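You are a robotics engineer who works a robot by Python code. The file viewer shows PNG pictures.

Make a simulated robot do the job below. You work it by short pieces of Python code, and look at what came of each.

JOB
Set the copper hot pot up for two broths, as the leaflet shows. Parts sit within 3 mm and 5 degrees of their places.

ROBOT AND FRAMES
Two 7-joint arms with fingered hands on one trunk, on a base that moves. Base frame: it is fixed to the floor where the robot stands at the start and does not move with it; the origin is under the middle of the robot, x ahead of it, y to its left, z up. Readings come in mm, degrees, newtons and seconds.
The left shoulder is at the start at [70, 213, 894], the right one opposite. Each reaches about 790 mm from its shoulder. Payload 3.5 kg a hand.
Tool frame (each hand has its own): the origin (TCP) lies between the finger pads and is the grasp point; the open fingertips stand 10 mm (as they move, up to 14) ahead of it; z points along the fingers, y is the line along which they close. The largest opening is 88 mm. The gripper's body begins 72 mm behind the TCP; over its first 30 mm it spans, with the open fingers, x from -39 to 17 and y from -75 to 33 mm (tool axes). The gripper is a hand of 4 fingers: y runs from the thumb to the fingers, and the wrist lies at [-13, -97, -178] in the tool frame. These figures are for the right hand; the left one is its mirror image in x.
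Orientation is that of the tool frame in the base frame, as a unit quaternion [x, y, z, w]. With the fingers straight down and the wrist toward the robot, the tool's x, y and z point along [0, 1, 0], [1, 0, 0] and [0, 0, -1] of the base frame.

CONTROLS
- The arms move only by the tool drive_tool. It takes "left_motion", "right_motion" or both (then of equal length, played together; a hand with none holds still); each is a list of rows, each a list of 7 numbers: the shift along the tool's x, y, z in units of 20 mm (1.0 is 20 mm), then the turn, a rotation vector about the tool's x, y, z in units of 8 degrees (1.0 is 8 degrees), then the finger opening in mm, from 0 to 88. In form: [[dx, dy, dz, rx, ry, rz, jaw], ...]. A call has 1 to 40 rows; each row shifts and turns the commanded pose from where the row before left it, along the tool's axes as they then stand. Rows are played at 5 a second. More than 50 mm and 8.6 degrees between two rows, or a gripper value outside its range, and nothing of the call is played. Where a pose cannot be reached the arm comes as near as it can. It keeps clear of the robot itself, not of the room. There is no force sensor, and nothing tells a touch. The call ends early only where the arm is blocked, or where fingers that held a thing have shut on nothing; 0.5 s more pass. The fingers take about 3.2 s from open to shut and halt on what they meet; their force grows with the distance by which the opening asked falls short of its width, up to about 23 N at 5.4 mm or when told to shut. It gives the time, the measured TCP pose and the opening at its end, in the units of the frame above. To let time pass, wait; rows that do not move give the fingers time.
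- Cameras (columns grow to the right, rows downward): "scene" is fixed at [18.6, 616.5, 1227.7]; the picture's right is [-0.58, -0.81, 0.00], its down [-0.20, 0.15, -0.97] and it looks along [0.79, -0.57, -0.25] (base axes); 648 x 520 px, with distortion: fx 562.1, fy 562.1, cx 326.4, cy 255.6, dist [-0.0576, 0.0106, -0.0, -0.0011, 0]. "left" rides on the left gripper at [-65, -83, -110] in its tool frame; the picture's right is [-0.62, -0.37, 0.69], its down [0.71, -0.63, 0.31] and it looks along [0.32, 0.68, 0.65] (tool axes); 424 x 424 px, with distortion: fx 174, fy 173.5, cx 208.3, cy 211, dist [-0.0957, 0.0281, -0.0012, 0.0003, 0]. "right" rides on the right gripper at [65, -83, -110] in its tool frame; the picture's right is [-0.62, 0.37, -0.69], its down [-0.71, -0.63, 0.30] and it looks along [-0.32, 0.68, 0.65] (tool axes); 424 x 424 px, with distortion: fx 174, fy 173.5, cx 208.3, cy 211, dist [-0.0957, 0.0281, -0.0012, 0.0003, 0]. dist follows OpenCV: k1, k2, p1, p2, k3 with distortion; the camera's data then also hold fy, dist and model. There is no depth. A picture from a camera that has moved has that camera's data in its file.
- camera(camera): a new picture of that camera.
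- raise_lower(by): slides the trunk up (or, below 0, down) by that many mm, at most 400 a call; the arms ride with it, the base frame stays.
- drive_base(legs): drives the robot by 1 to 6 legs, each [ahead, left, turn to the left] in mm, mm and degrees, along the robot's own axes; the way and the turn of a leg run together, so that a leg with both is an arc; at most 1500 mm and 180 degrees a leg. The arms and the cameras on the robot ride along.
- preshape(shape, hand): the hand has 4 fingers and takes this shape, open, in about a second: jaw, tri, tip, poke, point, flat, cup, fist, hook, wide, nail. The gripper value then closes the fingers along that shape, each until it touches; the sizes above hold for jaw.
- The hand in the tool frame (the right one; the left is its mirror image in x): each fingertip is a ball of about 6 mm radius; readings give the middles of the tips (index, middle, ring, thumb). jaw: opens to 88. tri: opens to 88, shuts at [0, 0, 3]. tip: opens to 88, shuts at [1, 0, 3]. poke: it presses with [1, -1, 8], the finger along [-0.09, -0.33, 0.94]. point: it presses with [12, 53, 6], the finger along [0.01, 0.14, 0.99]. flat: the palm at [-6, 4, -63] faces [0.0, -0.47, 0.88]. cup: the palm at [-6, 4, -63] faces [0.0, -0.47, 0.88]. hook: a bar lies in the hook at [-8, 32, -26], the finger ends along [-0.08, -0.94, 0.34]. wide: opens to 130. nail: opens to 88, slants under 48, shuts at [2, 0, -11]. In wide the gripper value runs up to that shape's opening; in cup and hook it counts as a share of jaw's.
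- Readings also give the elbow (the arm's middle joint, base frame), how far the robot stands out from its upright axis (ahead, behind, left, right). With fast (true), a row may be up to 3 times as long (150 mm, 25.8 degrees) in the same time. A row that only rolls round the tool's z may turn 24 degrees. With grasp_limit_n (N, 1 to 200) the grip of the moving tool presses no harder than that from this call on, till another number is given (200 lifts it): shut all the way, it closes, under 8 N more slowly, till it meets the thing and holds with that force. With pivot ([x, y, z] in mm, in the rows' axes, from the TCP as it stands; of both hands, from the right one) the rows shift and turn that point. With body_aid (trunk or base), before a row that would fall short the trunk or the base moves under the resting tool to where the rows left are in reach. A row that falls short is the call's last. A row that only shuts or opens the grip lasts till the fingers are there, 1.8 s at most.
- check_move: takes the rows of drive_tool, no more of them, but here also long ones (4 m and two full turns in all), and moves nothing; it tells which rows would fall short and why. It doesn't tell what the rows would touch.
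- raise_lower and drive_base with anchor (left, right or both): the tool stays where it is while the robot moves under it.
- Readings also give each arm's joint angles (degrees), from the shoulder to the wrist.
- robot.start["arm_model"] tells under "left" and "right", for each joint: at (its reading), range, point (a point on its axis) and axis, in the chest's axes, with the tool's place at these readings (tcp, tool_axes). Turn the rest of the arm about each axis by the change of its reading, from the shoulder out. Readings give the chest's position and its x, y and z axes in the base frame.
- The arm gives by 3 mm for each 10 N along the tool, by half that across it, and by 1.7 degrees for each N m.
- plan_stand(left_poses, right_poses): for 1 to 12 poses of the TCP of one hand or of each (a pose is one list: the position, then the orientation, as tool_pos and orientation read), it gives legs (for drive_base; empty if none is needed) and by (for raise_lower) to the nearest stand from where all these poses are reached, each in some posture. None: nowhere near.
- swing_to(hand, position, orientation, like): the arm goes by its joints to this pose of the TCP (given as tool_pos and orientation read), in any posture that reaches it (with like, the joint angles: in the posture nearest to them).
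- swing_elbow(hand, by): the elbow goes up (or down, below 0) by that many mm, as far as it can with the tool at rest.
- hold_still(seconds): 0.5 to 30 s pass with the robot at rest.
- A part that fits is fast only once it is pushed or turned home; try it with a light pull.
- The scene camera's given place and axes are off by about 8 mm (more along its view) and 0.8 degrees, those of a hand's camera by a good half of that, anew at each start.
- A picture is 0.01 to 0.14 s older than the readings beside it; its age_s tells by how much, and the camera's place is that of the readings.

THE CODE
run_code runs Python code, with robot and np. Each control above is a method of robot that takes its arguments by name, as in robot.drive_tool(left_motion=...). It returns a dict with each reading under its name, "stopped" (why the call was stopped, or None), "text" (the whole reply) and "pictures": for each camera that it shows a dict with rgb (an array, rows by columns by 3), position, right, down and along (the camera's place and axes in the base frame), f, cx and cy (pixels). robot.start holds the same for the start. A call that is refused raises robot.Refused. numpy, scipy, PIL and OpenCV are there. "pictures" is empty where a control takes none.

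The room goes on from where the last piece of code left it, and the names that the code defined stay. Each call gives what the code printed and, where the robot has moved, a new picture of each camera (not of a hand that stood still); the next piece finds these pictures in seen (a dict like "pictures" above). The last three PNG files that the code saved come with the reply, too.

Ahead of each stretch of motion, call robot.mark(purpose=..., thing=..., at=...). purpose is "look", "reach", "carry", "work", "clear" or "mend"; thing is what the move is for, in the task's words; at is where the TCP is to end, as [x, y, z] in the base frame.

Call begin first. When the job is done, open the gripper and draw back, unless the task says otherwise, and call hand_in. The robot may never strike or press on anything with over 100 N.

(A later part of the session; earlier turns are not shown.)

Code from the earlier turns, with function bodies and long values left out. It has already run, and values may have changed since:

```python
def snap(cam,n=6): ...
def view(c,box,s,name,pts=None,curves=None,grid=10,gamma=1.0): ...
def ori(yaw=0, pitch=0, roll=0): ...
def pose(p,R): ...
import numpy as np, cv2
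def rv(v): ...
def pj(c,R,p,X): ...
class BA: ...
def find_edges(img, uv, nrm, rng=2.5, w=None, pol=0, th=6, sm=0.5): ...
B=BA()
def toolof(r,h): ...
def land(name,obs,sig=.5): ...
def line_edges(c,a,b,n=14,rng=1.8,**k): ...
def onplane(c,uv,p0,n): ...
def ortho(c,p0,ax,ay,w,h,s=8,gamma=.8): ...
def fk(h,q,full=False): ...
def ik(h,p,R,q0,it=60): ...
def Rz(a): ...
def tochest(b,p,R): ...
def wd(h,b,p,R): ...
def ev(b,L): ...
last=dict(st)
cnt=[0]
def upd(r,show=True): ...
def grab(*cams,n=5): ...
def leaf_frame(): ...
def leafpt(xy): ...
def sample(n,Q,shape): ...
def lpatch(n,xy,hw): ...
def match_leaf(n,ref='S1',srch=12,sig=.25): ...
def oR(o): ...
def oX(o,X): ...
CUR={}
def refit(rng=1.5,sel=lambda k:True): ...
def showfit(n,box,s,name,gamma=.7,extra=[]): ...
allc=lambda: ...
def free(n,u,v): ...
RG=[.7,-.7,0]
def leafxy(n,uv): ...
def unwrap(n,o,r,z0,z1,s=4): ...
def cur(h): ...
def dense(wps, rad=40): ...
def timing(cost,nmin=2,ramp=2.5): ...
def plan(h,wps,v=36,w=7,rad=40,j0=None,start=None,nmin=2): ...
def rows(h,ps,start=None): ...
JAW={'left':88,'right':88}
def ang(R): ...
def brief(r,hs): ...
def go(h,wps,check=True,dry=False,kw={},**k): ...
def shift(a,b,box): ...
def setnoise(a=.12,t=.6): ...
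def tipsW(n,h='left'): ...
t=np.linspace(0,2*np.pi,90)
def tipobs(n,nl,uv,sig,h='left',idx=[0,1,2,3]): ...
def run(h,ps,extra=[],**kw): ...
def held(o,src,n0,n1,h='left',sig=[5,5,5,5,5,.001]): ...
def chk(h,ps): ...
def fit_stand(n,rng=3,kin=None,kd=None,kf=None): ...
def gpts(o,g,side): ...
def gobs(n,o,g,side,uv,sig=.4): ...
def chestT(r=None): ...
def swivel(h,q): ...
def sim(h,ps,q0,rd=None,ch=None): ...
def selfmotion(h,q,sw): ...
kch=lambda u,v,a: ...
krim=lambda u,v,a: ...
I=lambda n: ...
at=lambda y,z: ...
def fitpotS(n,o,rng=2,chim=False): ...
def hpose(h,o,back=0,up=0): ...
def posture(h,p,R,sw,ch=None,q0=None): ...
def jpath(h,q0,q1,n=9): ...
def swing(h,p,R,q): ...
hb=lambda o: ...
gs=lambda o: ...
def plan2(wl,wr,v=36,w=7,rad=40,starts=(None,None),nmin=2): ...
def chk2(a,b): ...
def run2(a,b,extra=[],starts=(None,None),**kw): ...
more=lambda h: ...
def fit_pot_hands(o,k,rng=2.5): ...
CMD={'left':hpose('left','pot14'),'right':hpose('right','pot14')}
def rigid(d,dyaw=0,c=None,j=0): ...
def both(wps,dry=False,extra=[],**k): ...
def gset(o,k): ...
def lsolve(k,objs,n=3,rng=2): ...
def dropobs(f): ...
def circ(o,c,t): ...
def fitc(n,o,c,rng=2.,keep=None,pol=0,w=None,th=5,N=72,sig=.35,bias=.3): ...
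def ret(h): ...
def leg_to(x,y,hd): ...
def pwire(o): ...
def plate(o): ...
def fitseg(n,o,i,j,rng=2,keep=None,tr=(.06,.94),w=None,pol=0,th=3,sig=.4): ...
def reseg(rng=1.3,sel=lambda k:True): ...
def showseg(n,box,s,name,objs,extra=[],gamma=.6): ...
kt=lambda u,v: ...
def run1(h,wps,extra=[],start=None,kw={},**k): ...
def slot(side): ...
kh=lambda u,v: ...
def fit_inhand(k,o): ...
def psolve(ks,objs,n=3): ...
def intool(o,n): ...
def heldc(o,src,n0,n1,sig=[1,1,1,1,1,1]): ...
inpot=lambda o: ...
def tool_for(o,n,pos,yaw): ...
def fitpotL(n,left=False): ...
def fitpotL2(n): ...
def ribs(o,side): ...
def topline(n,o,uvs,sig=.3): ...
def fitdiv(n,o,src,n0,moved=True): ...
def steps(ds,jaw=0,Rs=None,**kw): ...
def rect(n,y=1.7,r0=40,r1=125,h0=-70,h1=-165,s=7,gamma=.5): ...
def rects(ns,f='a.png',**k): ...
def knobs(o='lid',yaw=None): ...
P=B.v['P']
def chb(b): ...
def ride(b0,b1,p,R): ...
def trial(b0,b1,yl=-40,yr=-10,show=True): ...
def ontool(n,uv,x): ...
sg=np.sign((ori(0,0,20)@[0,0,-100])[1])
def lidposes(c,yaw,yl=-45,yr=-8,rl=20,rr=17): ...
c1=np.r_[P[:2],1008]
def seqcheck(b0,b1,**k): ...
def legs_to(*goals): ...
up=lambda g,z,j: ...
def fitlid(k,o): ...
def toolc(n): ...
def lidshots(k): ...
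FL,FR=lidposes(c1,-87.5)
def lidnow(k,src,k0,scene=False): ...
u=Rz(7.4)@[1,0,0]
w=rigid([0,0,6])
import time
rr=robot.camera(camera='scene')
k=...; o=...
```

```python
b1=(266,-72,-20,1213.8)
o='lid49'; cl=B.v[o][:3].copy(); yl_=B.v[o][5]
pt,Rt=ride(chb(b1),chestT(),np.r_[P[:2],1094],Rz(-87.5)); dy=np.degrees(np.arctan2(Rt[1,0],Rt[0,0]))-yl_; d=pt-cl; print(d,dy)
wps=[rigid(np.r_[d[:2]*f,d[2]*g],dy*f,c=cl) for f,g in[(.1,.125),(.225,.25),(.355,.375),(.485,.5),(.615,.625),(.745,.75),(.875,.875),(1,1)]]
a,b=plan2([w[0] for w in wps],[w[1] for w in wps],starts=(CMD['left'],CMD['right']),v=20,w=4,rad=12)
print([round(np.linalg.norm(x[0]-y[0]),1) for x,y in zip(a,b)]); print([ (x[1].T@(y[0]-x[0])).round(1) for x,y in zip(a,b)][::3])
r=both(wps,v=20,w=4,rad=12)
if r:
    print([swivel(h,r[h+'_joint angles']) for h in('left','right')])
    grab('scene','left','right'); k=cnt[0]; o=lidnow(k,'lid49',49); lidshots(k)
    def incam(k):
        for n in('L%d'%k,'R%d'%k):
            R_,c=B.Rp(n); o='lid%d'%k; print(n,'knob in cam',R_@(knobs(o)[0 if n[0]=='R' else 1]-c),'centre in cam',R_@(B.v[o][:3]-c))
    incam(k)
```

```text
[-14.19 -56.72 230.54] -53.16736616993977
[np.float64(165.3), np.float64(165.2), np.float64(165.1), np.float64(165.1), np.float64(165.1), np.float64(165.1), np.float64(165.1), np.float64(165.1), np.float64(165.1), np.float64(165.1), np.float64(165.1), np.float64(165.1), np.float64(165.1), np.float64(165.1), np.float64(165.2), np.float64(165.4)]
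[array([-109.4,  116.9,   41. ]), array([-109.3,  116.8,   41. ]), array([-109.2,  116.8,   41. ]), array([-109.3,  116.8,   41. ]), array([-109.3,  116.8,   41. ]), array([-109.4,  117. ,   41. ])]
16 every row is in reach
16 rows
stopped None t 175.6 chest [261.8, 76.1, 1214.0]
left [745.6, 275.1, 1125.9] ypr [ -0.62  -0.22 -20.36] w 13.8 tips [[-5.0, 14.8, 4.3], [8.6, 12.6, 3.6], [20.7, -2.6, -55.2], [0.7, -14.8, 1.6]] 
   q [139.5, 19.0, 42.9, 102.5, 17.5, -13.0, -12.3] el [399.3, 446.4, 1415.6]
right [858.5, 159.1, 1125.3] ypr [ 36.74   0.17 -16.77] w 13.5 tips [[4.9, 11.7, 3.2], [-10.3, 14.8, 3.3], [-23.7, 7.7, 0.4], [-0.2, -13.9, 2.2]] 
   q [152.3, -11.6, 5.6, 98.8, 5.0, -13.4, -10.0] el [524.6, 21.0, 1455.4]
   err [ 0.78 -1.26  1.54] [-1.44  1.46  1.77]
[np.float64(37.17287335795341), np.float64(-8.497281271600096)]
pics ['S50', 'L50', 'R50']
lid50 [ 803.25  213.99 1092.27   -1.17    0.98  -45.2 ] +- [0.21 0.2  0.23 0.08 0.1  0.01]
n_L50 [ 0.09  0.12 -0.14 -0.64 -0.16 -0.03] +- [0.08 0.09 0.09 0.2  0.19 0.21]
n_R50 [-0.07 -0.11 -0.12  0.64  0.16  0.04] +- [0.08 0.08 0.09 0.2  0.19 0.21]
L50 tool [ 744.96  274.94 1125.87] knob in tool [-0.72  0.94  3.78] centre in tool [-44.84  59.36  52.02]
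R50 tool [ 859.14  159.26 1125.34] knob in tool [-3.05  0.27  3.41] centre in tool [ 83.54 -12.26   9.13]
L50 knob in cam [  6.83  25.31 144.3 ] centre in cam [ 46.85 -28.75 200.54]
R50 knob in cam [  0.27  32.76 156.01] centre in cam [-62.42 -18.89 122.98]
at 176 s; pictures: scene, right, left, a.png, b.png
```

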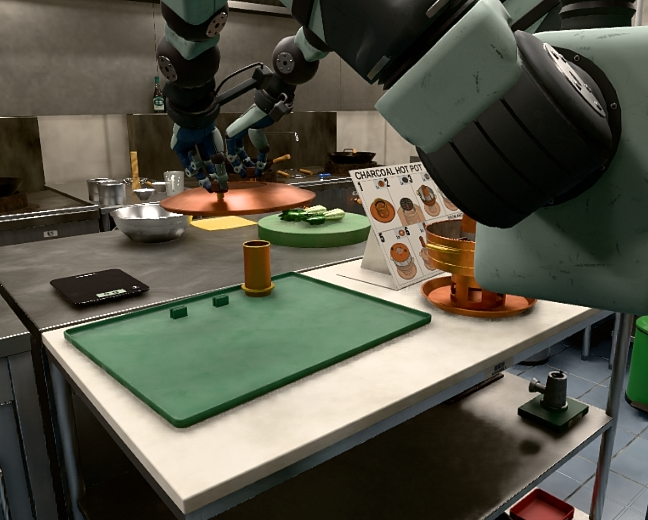

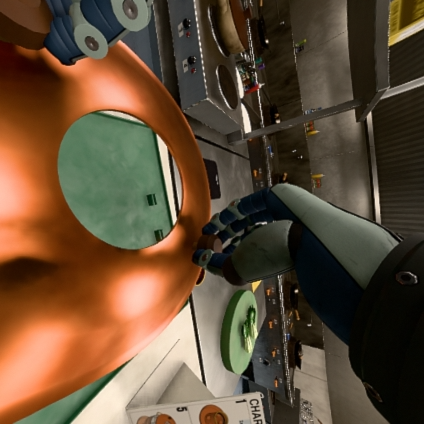

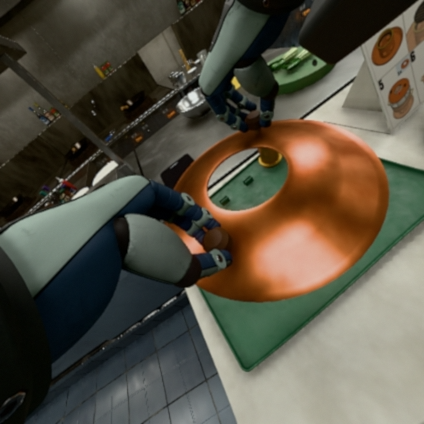

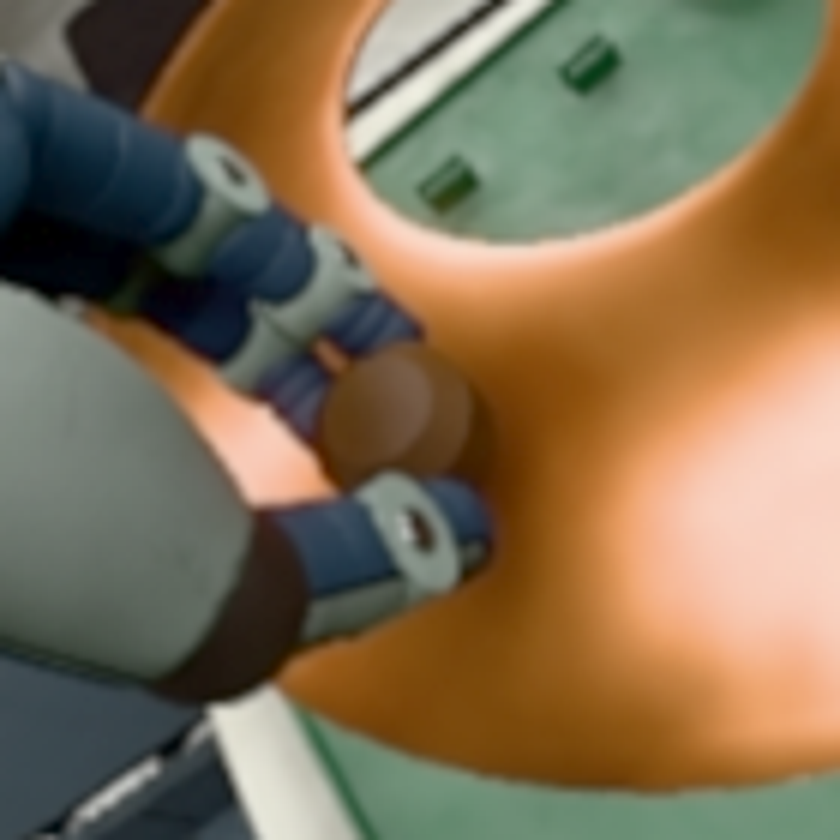

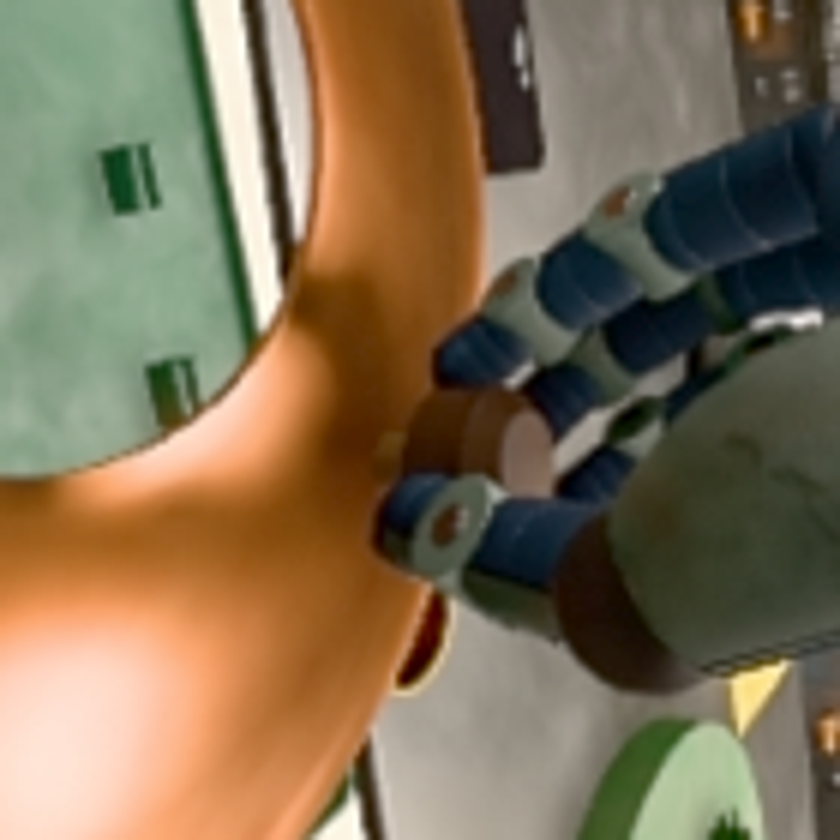

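```python
o='lid50'; dyaw=-87.5-B.v[o][5]; c,C=chestT(); bxy=np.r_[(np.array(last['robot x, y, heading'][:2])+c[:2])/2,0]; print(last['robot x, y, heading'],c)
tgt=np.r_[P[0]-6,P[1],0]+Rz(dyaw)@(bxy-np.r_[B.v[o][:2],0]); h0=np.degrees(np.arctan2(C[1,0],C[0,0])); print(tgt,h0+dyaw)
w=Rz(-(h0+dyaw/2))@(tgt-bxy)/np.sinc(dyaw/360)
old={h:CMD[h] for h in CMD}; ch0=chestT()
r=upd(robot.drive_base(legs=[[float(w[0]),float(w[1]),float(dyaw)]]),False); brief(r,['left','right']); print(r['robot x, y, heading'])
for h in CMD: CMD[h]=ride(ch0,chestT(),*old[h]); print(CMD[h][0]-cur(h)[0],ang(CMD[h][1])-ang(cur(h)[1]))
grab('scene','left','right'); k=cnt[0]; o=lidnow(k,'lid50',50); incam(k)
for n,f in(('L%d'%k,'a.png'),('R%d'%k,'b.png')): showfit(n,(0,0,424,424),2.4,f,extra=[circ('P',c_,t) for c_ in('ch_in','rim_out')])
```

```text
[255.3, 74.2, 22.0] [ 261.8   76.1 1214. ]
[257.07 -68.01   0.  ] -20.30465032278081
stopped None t 178.5 chest [259.9, -71.5, 1214.5]
left [753.0, -245.3, 1126.2] ypr [-42.68  -0.12 -20.07] w 7.4 tips [[-5.9, -3.5, -3.0], [6.9, 7.2, 1.1], [20.7, -2.6, -55.2], [1.6, 1.7, -2.8]] 
   q [139.6, 19.3, 42.7, 102.6, 17.5, -13.0, -12.7] el [611.9, 111.7, 1420.7]
right [759.7, -412.4, 1123.9] ypr [ -5.72   0.45 -17.16] w 13.5 tips [[4.9, 8.3, 2.8], [-10.3, 14.8, 3.3], [-23.0, 7.1, -0.5], [-3.0, -13.9, 2.0]] 
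   q [152.2, -11.6, 5.4, 99.1, 5.1, -12.9, -10.1] el [422.0, -290.1, 1455.0]
[255.5, -71.0, -20.1]
[-0.18 -0.85 -1.04] [-0.21 -0.02 -0.23]
[-0.86  1.    0.48] [-0.48  0.06  0.22]
pics ['S51', 'L51', 'R51']
lid51 [ 751.14 -334.54 1094.49    2.32    2.75  -87.33] +- [0.25 0.26 0.39 0.23 0.18 0.01]
n_L51 [ 0.01 -0.    0.03  0.11  0.12  0.01] +- [0.09 0.1  0.1  0.22 0.21 0.24]
n_R51 [-0.01 -0.    0.02 -0.1  -0.11 -0.02] +- [0.1  0.1  0.1  0.22 0.21 0.24]
  res ('lid51lid_in', 'L51') 6 2.31 [ 3.1  0.4 -3.9 -1.8  0.2  2. ]
  res ('lid51lid_out', 'R51') 5 2.44 [-0.3 -1.6 -1.3  3.7  3.5]
L51 tool [ 753.11 -245.18 1126.21] knob in tool [-9.38  2.68  1.05] centre in tool [-52.1   59.21  52.68]
R51 tool [ 759.6  -412.51 1123.88] knob in tool [-4.62 -2.74  3.98] centre in tool [ 82.  -16.2   5.3]
L51 knob in cam [ 10.4   15.91 141.21] centre in cam [ 52.31 -34.77 199.19]
R51 knob in cam [ -0.15  35.73 157.11] centre in cam [-60.12 -16.83 120.67]
at 179 s; pictures: scene, right, left, a.png, b.png
```

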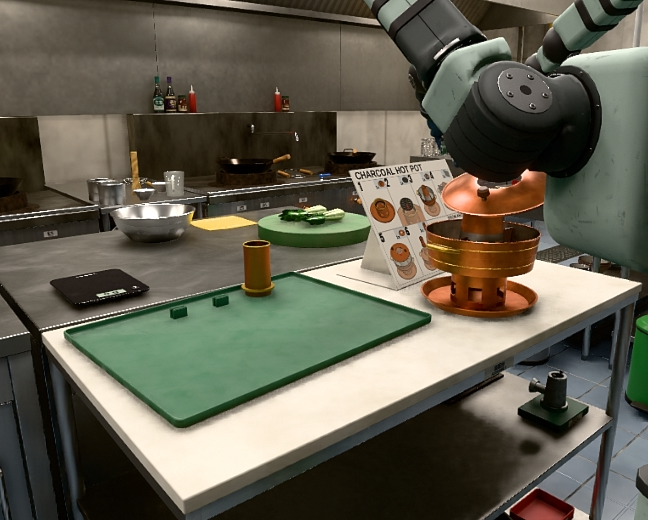

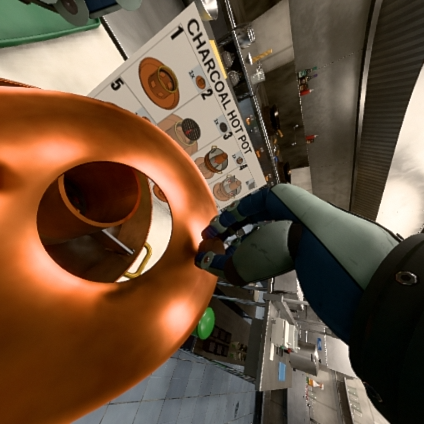

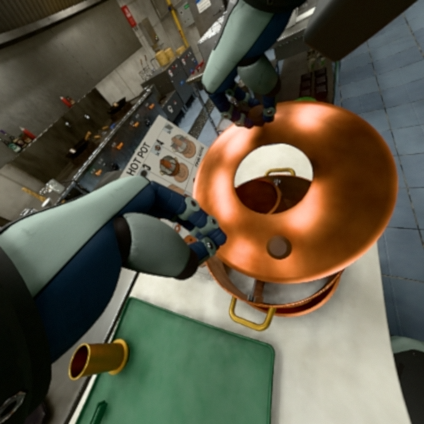

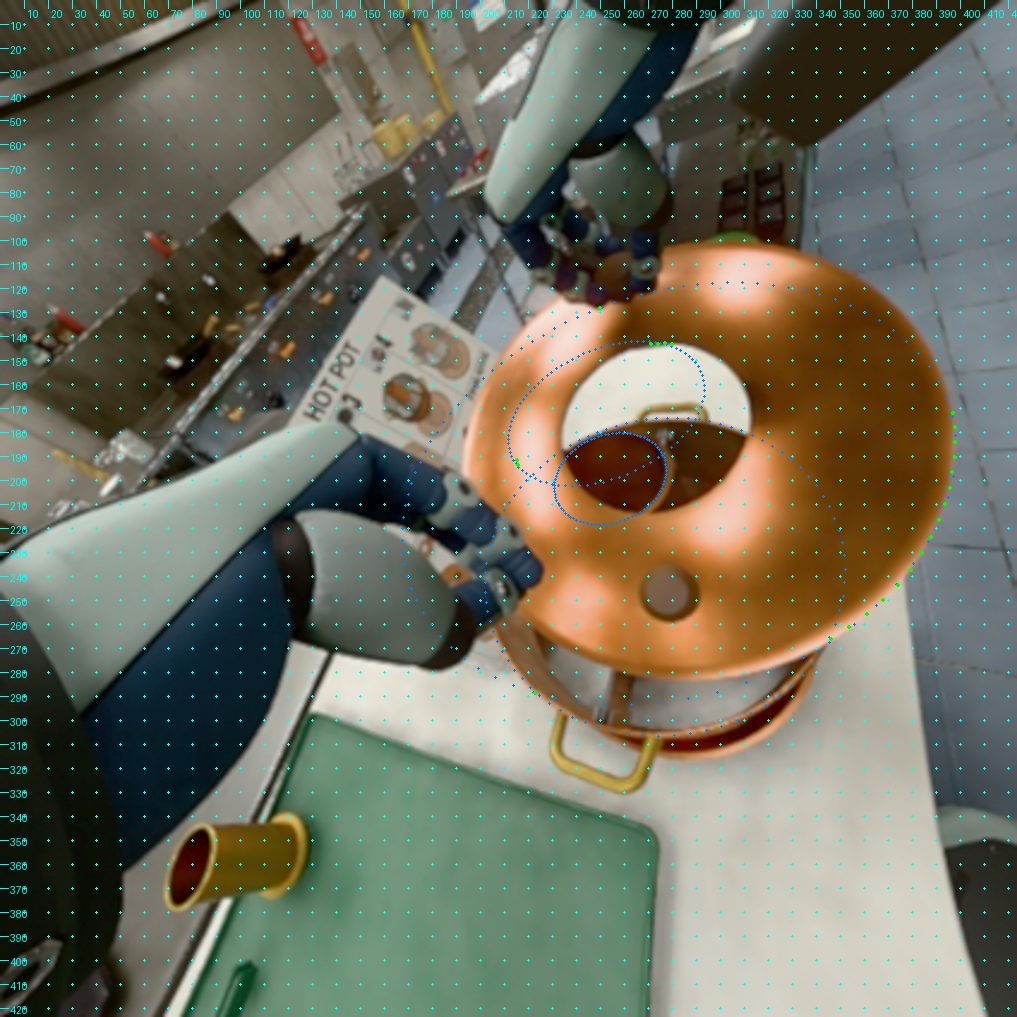

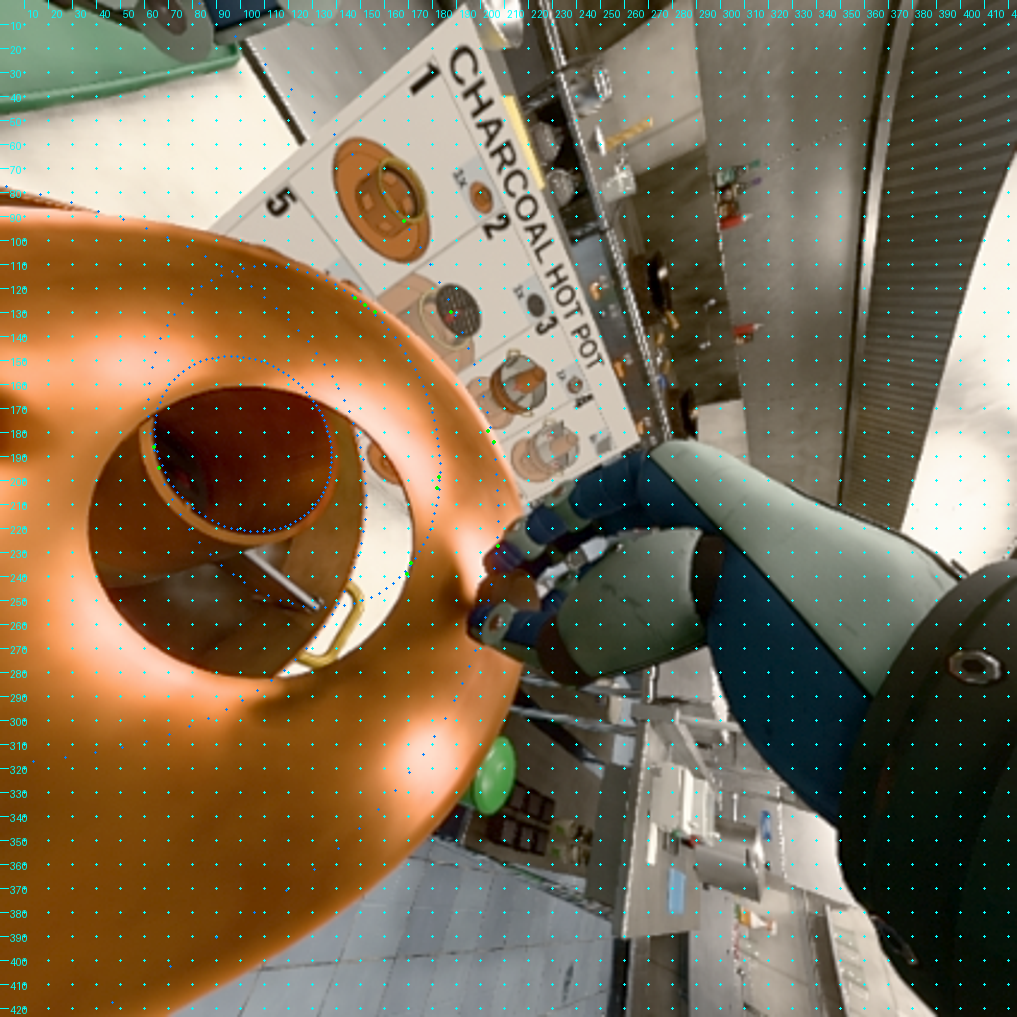

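```python
grab('scene','left','right'); k=cnt[0]
view(B.cam('S%d'%k),(410,140,570,300),6,'a.png',gamma=.7)
view(B.cam('L%d'%k),(170,80,410,340),4,'b.png',gamma=.7)
view(B.cam('R%d'%k),(0,60,280,424),3,'c.png',gamma=.7)
for c_ in 'SLR': print(c_,np.abs(B.pics[c_+str(k)]['c']['rgb'].astype(float)-B.pics[c_+'51']['c']['rgb']).mean())
```

```text
pics ['S52', 'L52', 'R52']
S 0.8190259971509971
L 0.3471134448795538
R 1.9190733653732053
at 179 s; pictures: a.png, b.png, c.png
```

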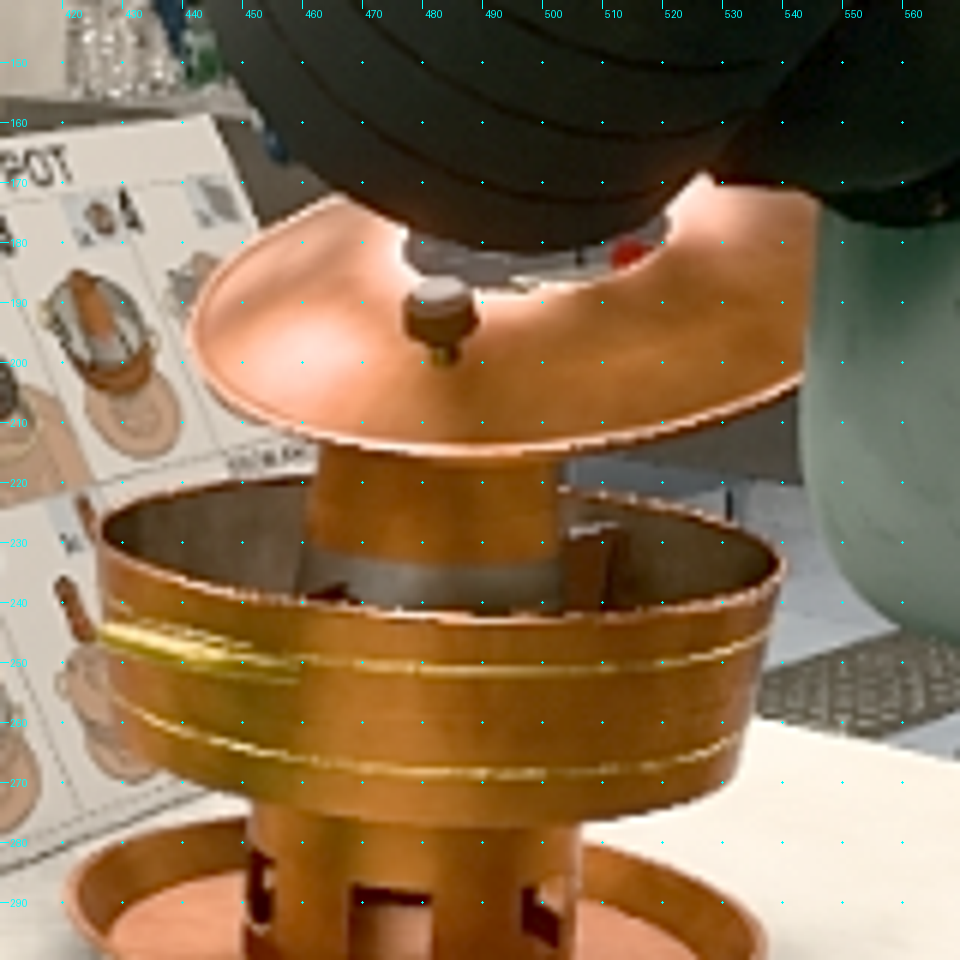

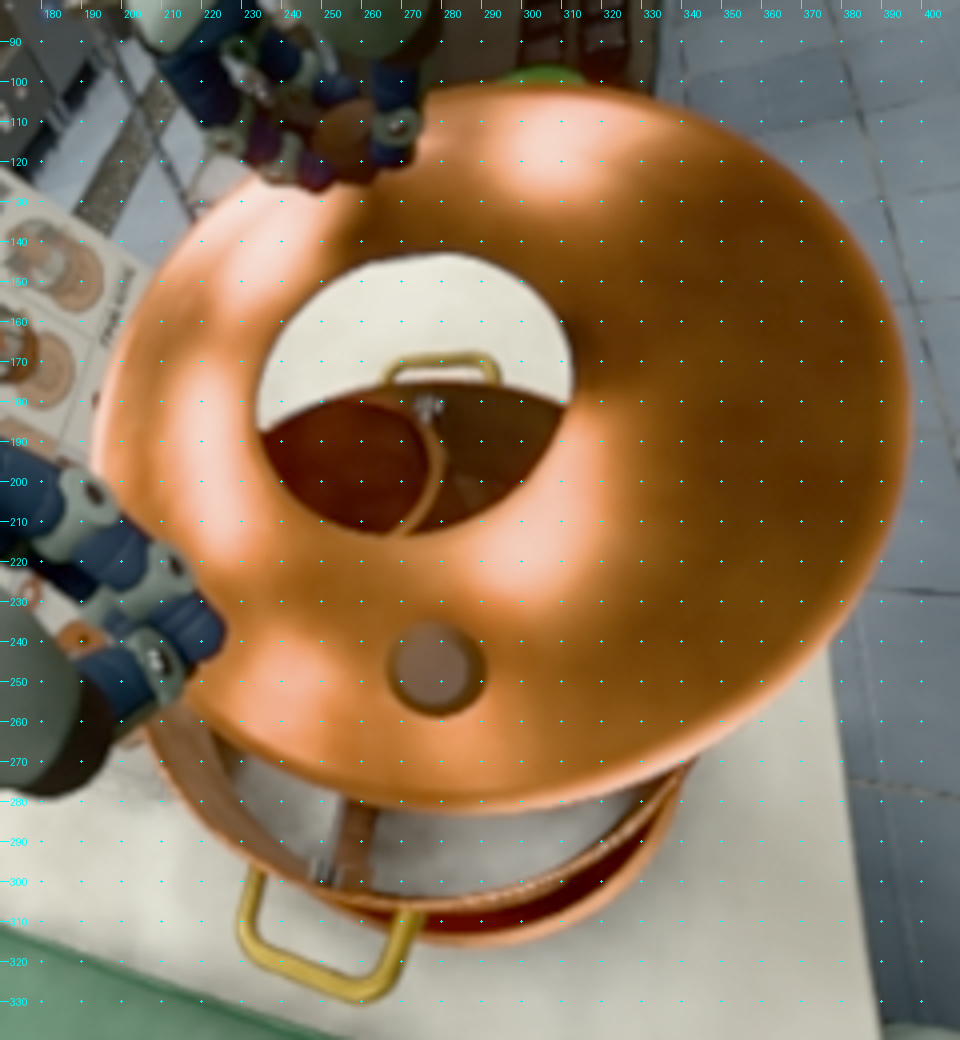

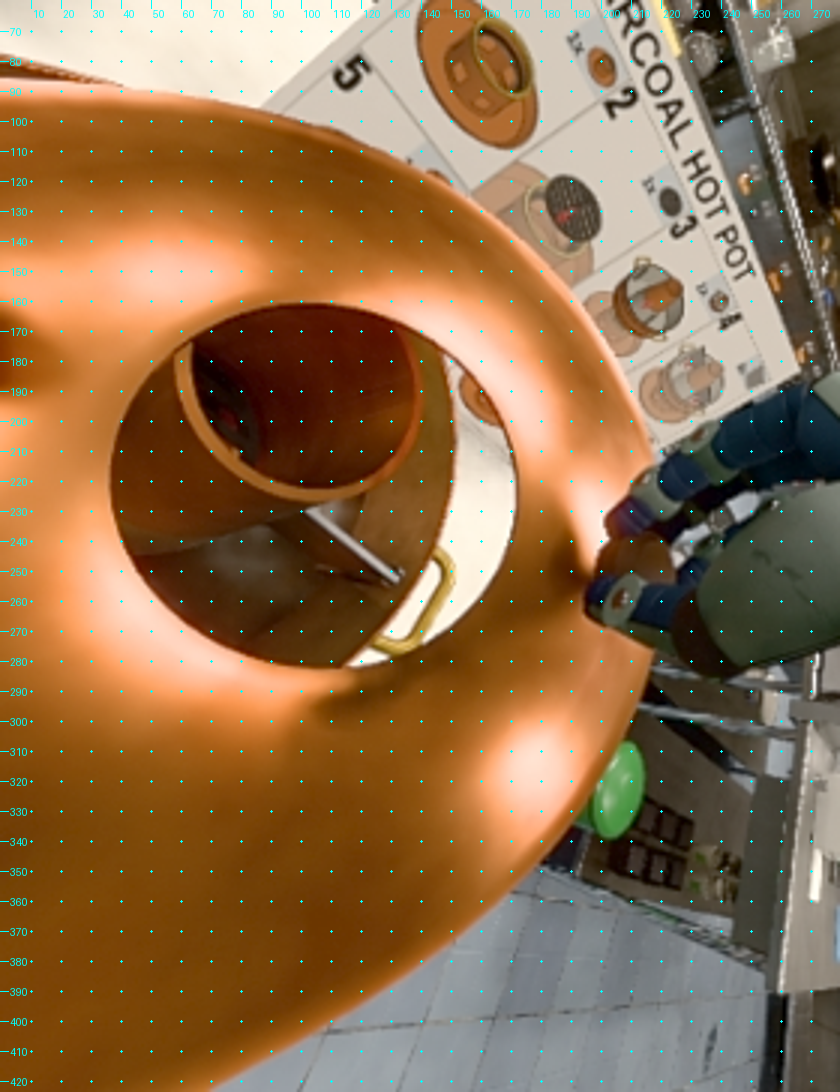

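```python
from scipy.optimize import least_squares
for key in [q for q in CUR if q[1]=='lid51']:
    CUR.pop(key); B.obs.pop((key[1]+key[2],key[0]),None)
def oR2(e): return rv([e[3],e[4],0])@rv([0,0,e[5]])
tt=np.linspace(0,2*np.pi,720)
def rough(o,pts,kn):
    def f(e):
        B.v[o][:]=e; res=[]
        for (n,c),uvs in pts.items():
            q=B.proj(n,circ(o,c,tt))
            for uv in uvs:
                i=np.argmin(np.linalg.norm(q[:-1]-uv,axis=1)); d=q[i+1]-q[i]; d/=np.linalg.norm(d); res.append((q[i]-uv)@[d[1],-d[0]])
        for (n,j),uv in kn.items(): res+=list(B.proj(n,knobs(o))[j]-uv)
        return np.array(res)
    s=least_squares(f,B.v[o].copy(),diff_step=1e-5); B.v[o][:]=s.x; print(s.x,s.fun.round(1)); return s.x
B.add('tmp',[715,-350,1068,-20,0,-70],[9]*6)
x=rough('tmp',{('L52','lid_in'):[(278,143),(313,175),(270,213.5),(234,183)],('L52','lid_out'):[(300,100.5),(397,182),(285,283),(192.5,192)],('R52','lid_in'):[(102,160.5),(172,222),(107,282),(36.5,220)],('R52','lid_out'):[(60,91),(200,183),(150,376)],('S52','lid_out'):[(441,197),(490,215.5)]},{('L52',1):(279,247),('S52',1):(483,191.5),('L52',0):(256,113)})
B.add('lid52',x,[5,5,5,4,4,4]); o='lid52'
def knobobs(n,o,j,uv,sig=.4): B.obs[(o+'k%d'%j,n)]=(B.cdeps(n)+[o],lambda:(B.proj(n,knobs(o))[j]-np.array(uv))/sig)
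knobobs('L52',o,1,(279,247)); knobobs('S52',o,1,(483,191.5))
fitc('L52',o,'lid_out',pol=-1,w=RG,rng=3,N=120,keep=lambda u,v,a:(u>280)&(v<262)|(u<230)&(v<195)&(v>130))
fitc('L52',o,'lid_in',pol=1,w=RG,rng=3,keep=lambda u,v,a:v<178)
fitc('R52',o,'lid_out',pol=-1,w=RG,rng=3,N=120,keep=lambda u,v,a:(u>45)&(abs(v-245)>40)&(v<420)&(abs(u-120)>35)|(v>340)&(v<420))
fitc('R52',o,'lid_in',pol=1,w=[1,0,0],rng=3,keep=lambda u,v,a:(u<110)|(v<170))
fitc('R52','P','ch_in',pol=1,rng=3,keep=lambda u,v,a:v>178,w=[1,0,0]); fitc('R52','P','rim_out',pol=1,rng=3,N=200,keep=lambda u,v,a:(v>200)&(v<275)&(u>118))
fitc('L52','P','rim_out',pol=1,rng=3,N=200,keep=lambda u,v,a:(v<190)&(u>240)&(u<308)|(v>268)&(u<252)&(u>200))
B.add('P52',B.v['P'].copy(),[3,3,1,.01,.01,.01])
psolve([52],[o],3)
print('knobs',knobs(o)-np.r_[P[:2],0],'normal',oR(o)[:,2],'hole centre',oX(o,[0,0,19])-np.r_[P[:2],0])
X=(circ('P','ch_out',tt)-B.v[o][:3])@oR(o); rr=np.hypot(X[:,0],X[:,1]); print(np.c_[np.degrees(tt),rr,X[:,2]][::30].round(1))
showfit('L52',(170,80,410,340),4,'b.png'); showfit('R52',(0,60,280,424),3,'c.png')
view(B.cam('S52'),(410,140,570,330),5,'a.png',gamma=.7,curves=[circ(o,c_,t) for c_ in('lid_out','lid_in')]+[circ('P',c_,t) for c_ in('rim_out','ch_out')]+[circ('stand','st_dish_in',t)],pts=B.proj('S52',hb('P')),grid=0)
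```

```text
[ 737.4  -354.47 1068.09  -19.22   -2.33  -73.41] [-0.3  0.8 -0.4  0.3 -0.2 -2.5 -0.3  1.4  0.2  0.1  0.8  0.8  0.9 -4.5  1.3  0.1  1.   0.3 -0.1  0.  -0.3  1.6  3. ]
lid52 [ 737.87 -354.21 1068.36  -19.3    -3.59  -73.46] +- [0.11 0.13 0.26 0.09 0.1  0.26]
n_L52 [ 0.12  0.08 -0.01  0.03  0.12  0.22] +- [0.05 0.07 0.08 0.18 0.19 0.21]
n_R52 [ 0.05 -0.18 -0.09  0.5   0.16 -0.03] +- [0.08 0.07 0.09 0.16 0.11 0.19]
knobs [[  -0.87  -86.37 1124.56]
 [ -45.93   61.89 1069.62]] normal [-0.06  0.33  0.94] hole centre [[ -22.69  -16.04 1086.26]]
[[  0.   60.1  -0.9]
 [ 15.   62.8   2.1]
 [ 30.   64.4   5. ]
 [ 45.1  64.7   7.7]
 [ 60.1  64.    9.9]
 [ 75.1  62.1  11.5]
 [ 90.1  59.2  12.5]
 [105.1  55.4  12.6]
 [120.2  50.8  12. ]
 [135.2  45.4  10.6]
 [150.2  39.4   8.6]
 [165.2  32.8   6.1]
 [180.3  25.7   3.3]
 [195.3  18.2   0.3]
 [210.3  10.4  -2.6]
 [225.3   2.7  -5.3]
 [240.3   6.7  -7.5]
 [255.4  14.9  -9.1]
 [270.4  23.1 -10. ]
 [285.4  31.1 -10.2]
 [300.4  38.5  -9.5]
 [315.4  45.3  -8.2]
 [330.5  51.3  -6.1]
 [345.5  56.3  -3.6]]
at 179 s; pictures: b.png, c.png, a.png
```

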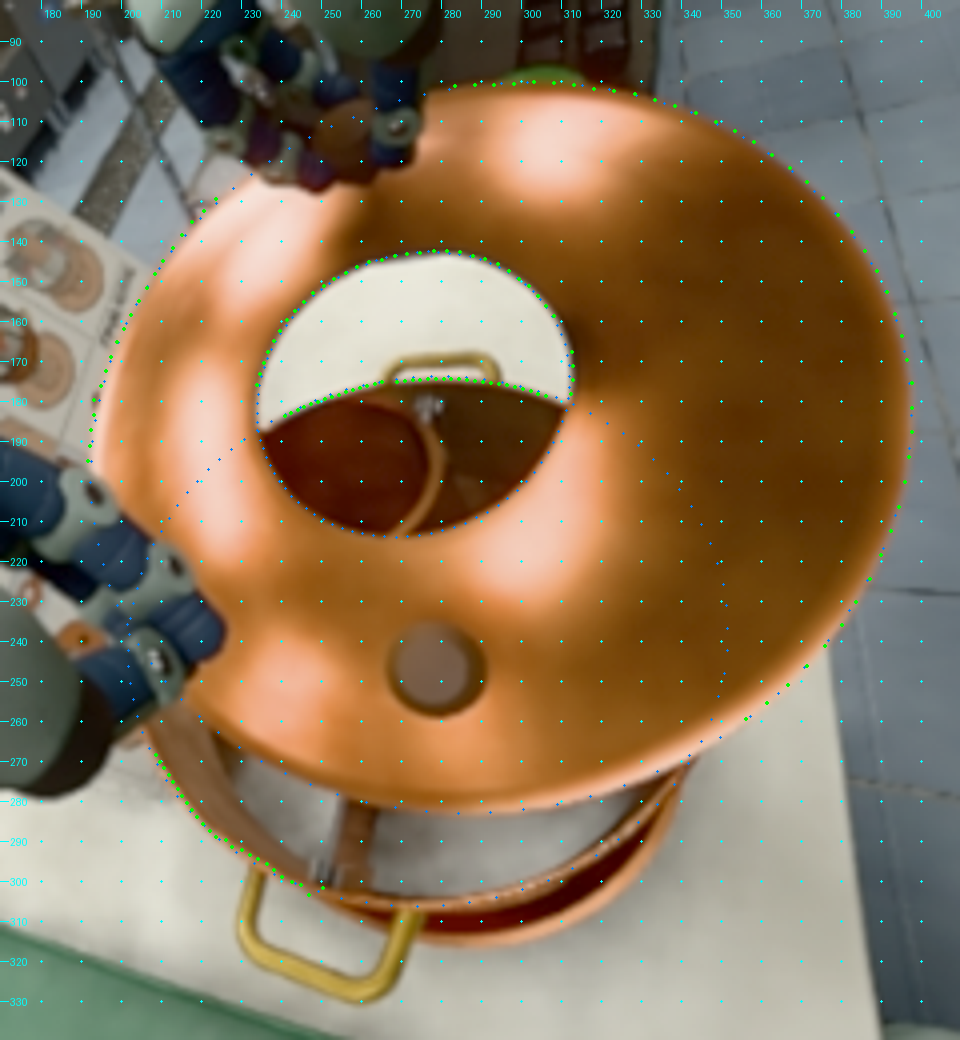

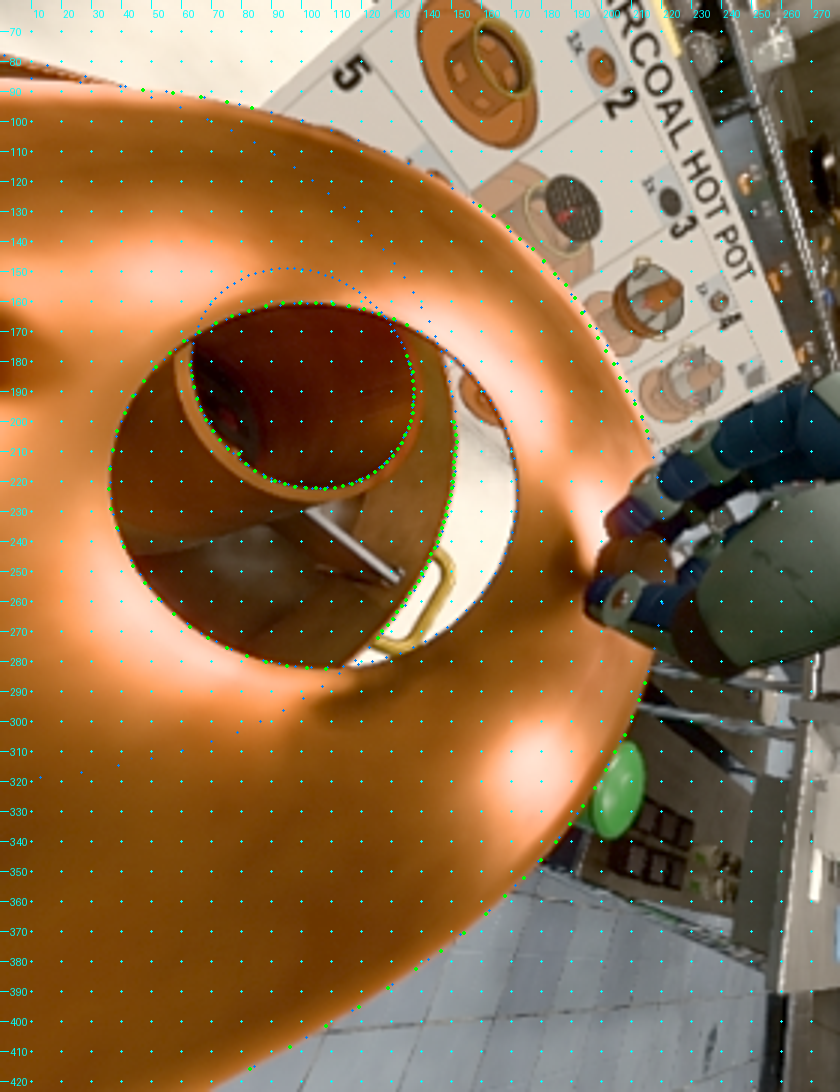

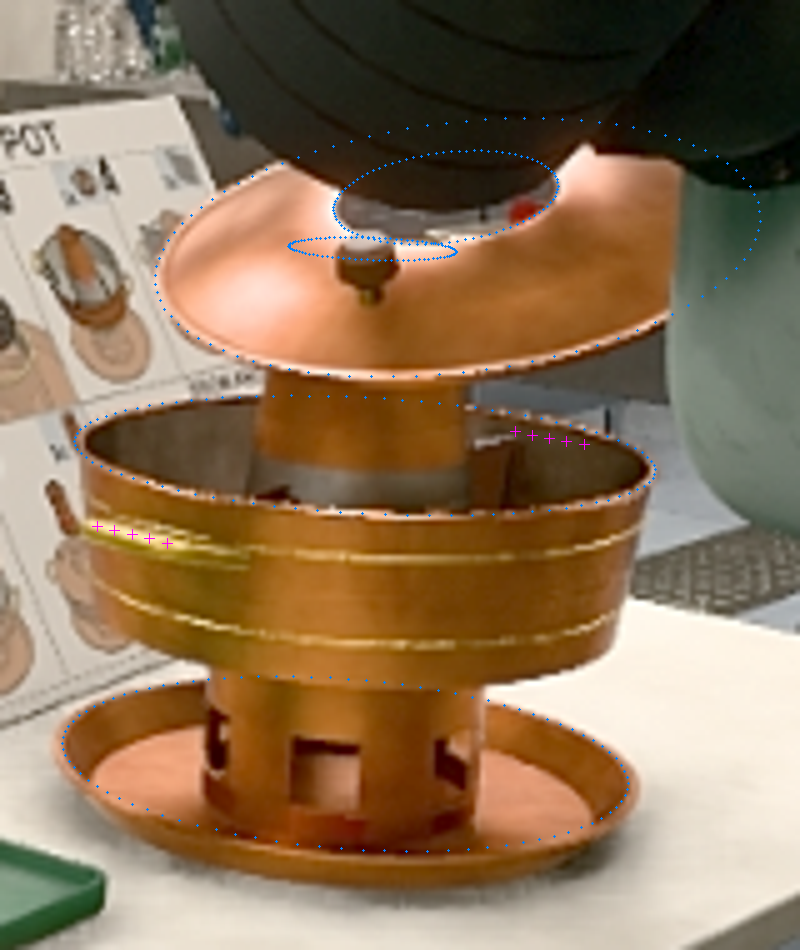

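```python
o='lid52'; nz=oR(o)[:,2]; RL=oR(o)@ori(90-40,0,sg*3); gl=knobs(o)[1]-7*nz-RL@[0,0,3]; print(gl,ang(RL))
robot.mark(purpose='mend',thing='lid',at=[float(x) for x in gl])
CMD['left']=cur('left'); JAW['left']=8
r=run1('left',[(gl+52*nz+[8,3,0],RL,40),(gl+30*nz,RL,44)],v=12,w=4.5,rad=14)
if r:
    grab('scene','left','right'); k=cnt[0]
    def fittilt(k,src):
        o='lid%d'%k; B.add(o,B.v[src].copy(),[3,3,3,2,2,2]); L,R='L%d'%k,'R%d'%k
        for key in [q for q in CUR if q[0]=='R52']: fitc(R,o if key[1]=='lid52' else key[1],key[2],rng=3,**CUR[key])
        fitc(L,o,'lid_out',pol=-1,w=RG,rng=4,N=120,keep=lambda u,v,a:(u>290)&(v<270)); fitc(L,o,'lid_in',pol=0,w=RG,rng=3)
        knobobs('S%d'%k,o,1,(483,191.5)); psolve([k],[o],3); return o
    o=fittilt(k,'lid52'); print(knobs(o))
    showfit('L%d'%k,(140,80,410,340),4,'a.png',extra=[knobs(o)]); showfit('R%d'%k,(0,0,424,424),2.4,'b.png')
```

```text
[ 713.78 -271.2  1065.81] [-25.69  11.47 -19.11]
10 rows
stopped stopped in row 10 (right hand): the held thing left the tool; the commanded pose is now the measured one t 180.8 chest [259.8, -71.9, 1214.5]
left [712.6, -259.6, 1095.5] ypr [-25.88  11.37 -19.22] w 37.2 tips [[-7.2, 25.0, 2.4], [6.6, 25.5, 2.3], [21.1, -6.1, -47.4], [0.5, -26.5, 2.8]] 
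   q [143.4, 7.3, 47.0, 120.8, 32.5, 20.5, 21.1] el [580.3, 57.0, 1439.8]
   err [0.66 1.69 1.44] swivel 26.0
pics ['S53', 'L53', 'R53']
lid53 [ 736.78 -354.61 1068.16  -19.47   -4.58  -74.19] +- [0.19 0.24 0.37 0.28 0.42 0.57]
n_L53 [-0.04  0.01  0.    0.07 -0.11  0.12] +- [0.09 0.1  0.09 0.21 0.23 0.23]
n_R53 [ 0.07 -0.19 -0.01  0.01  1.01 -0.13] +- [0.09 0.08 0.09 0.16 0.12 0.21]
  res ('lid53lid_out', 'R53') 3 2.01 [-1.6  3.1 -0.5]
  res ('lid53lid_in', 'L53') 7 1.85 [ 0.3 -0.1 -0.7 -1.   4.1 -2.3 -0.1]
[[ 755.65 -418.73 1124.91]
 [ 713.14 -270.19 1068.72]]
at 182 s; pictures: scene, right, left, a.png, b.png
```

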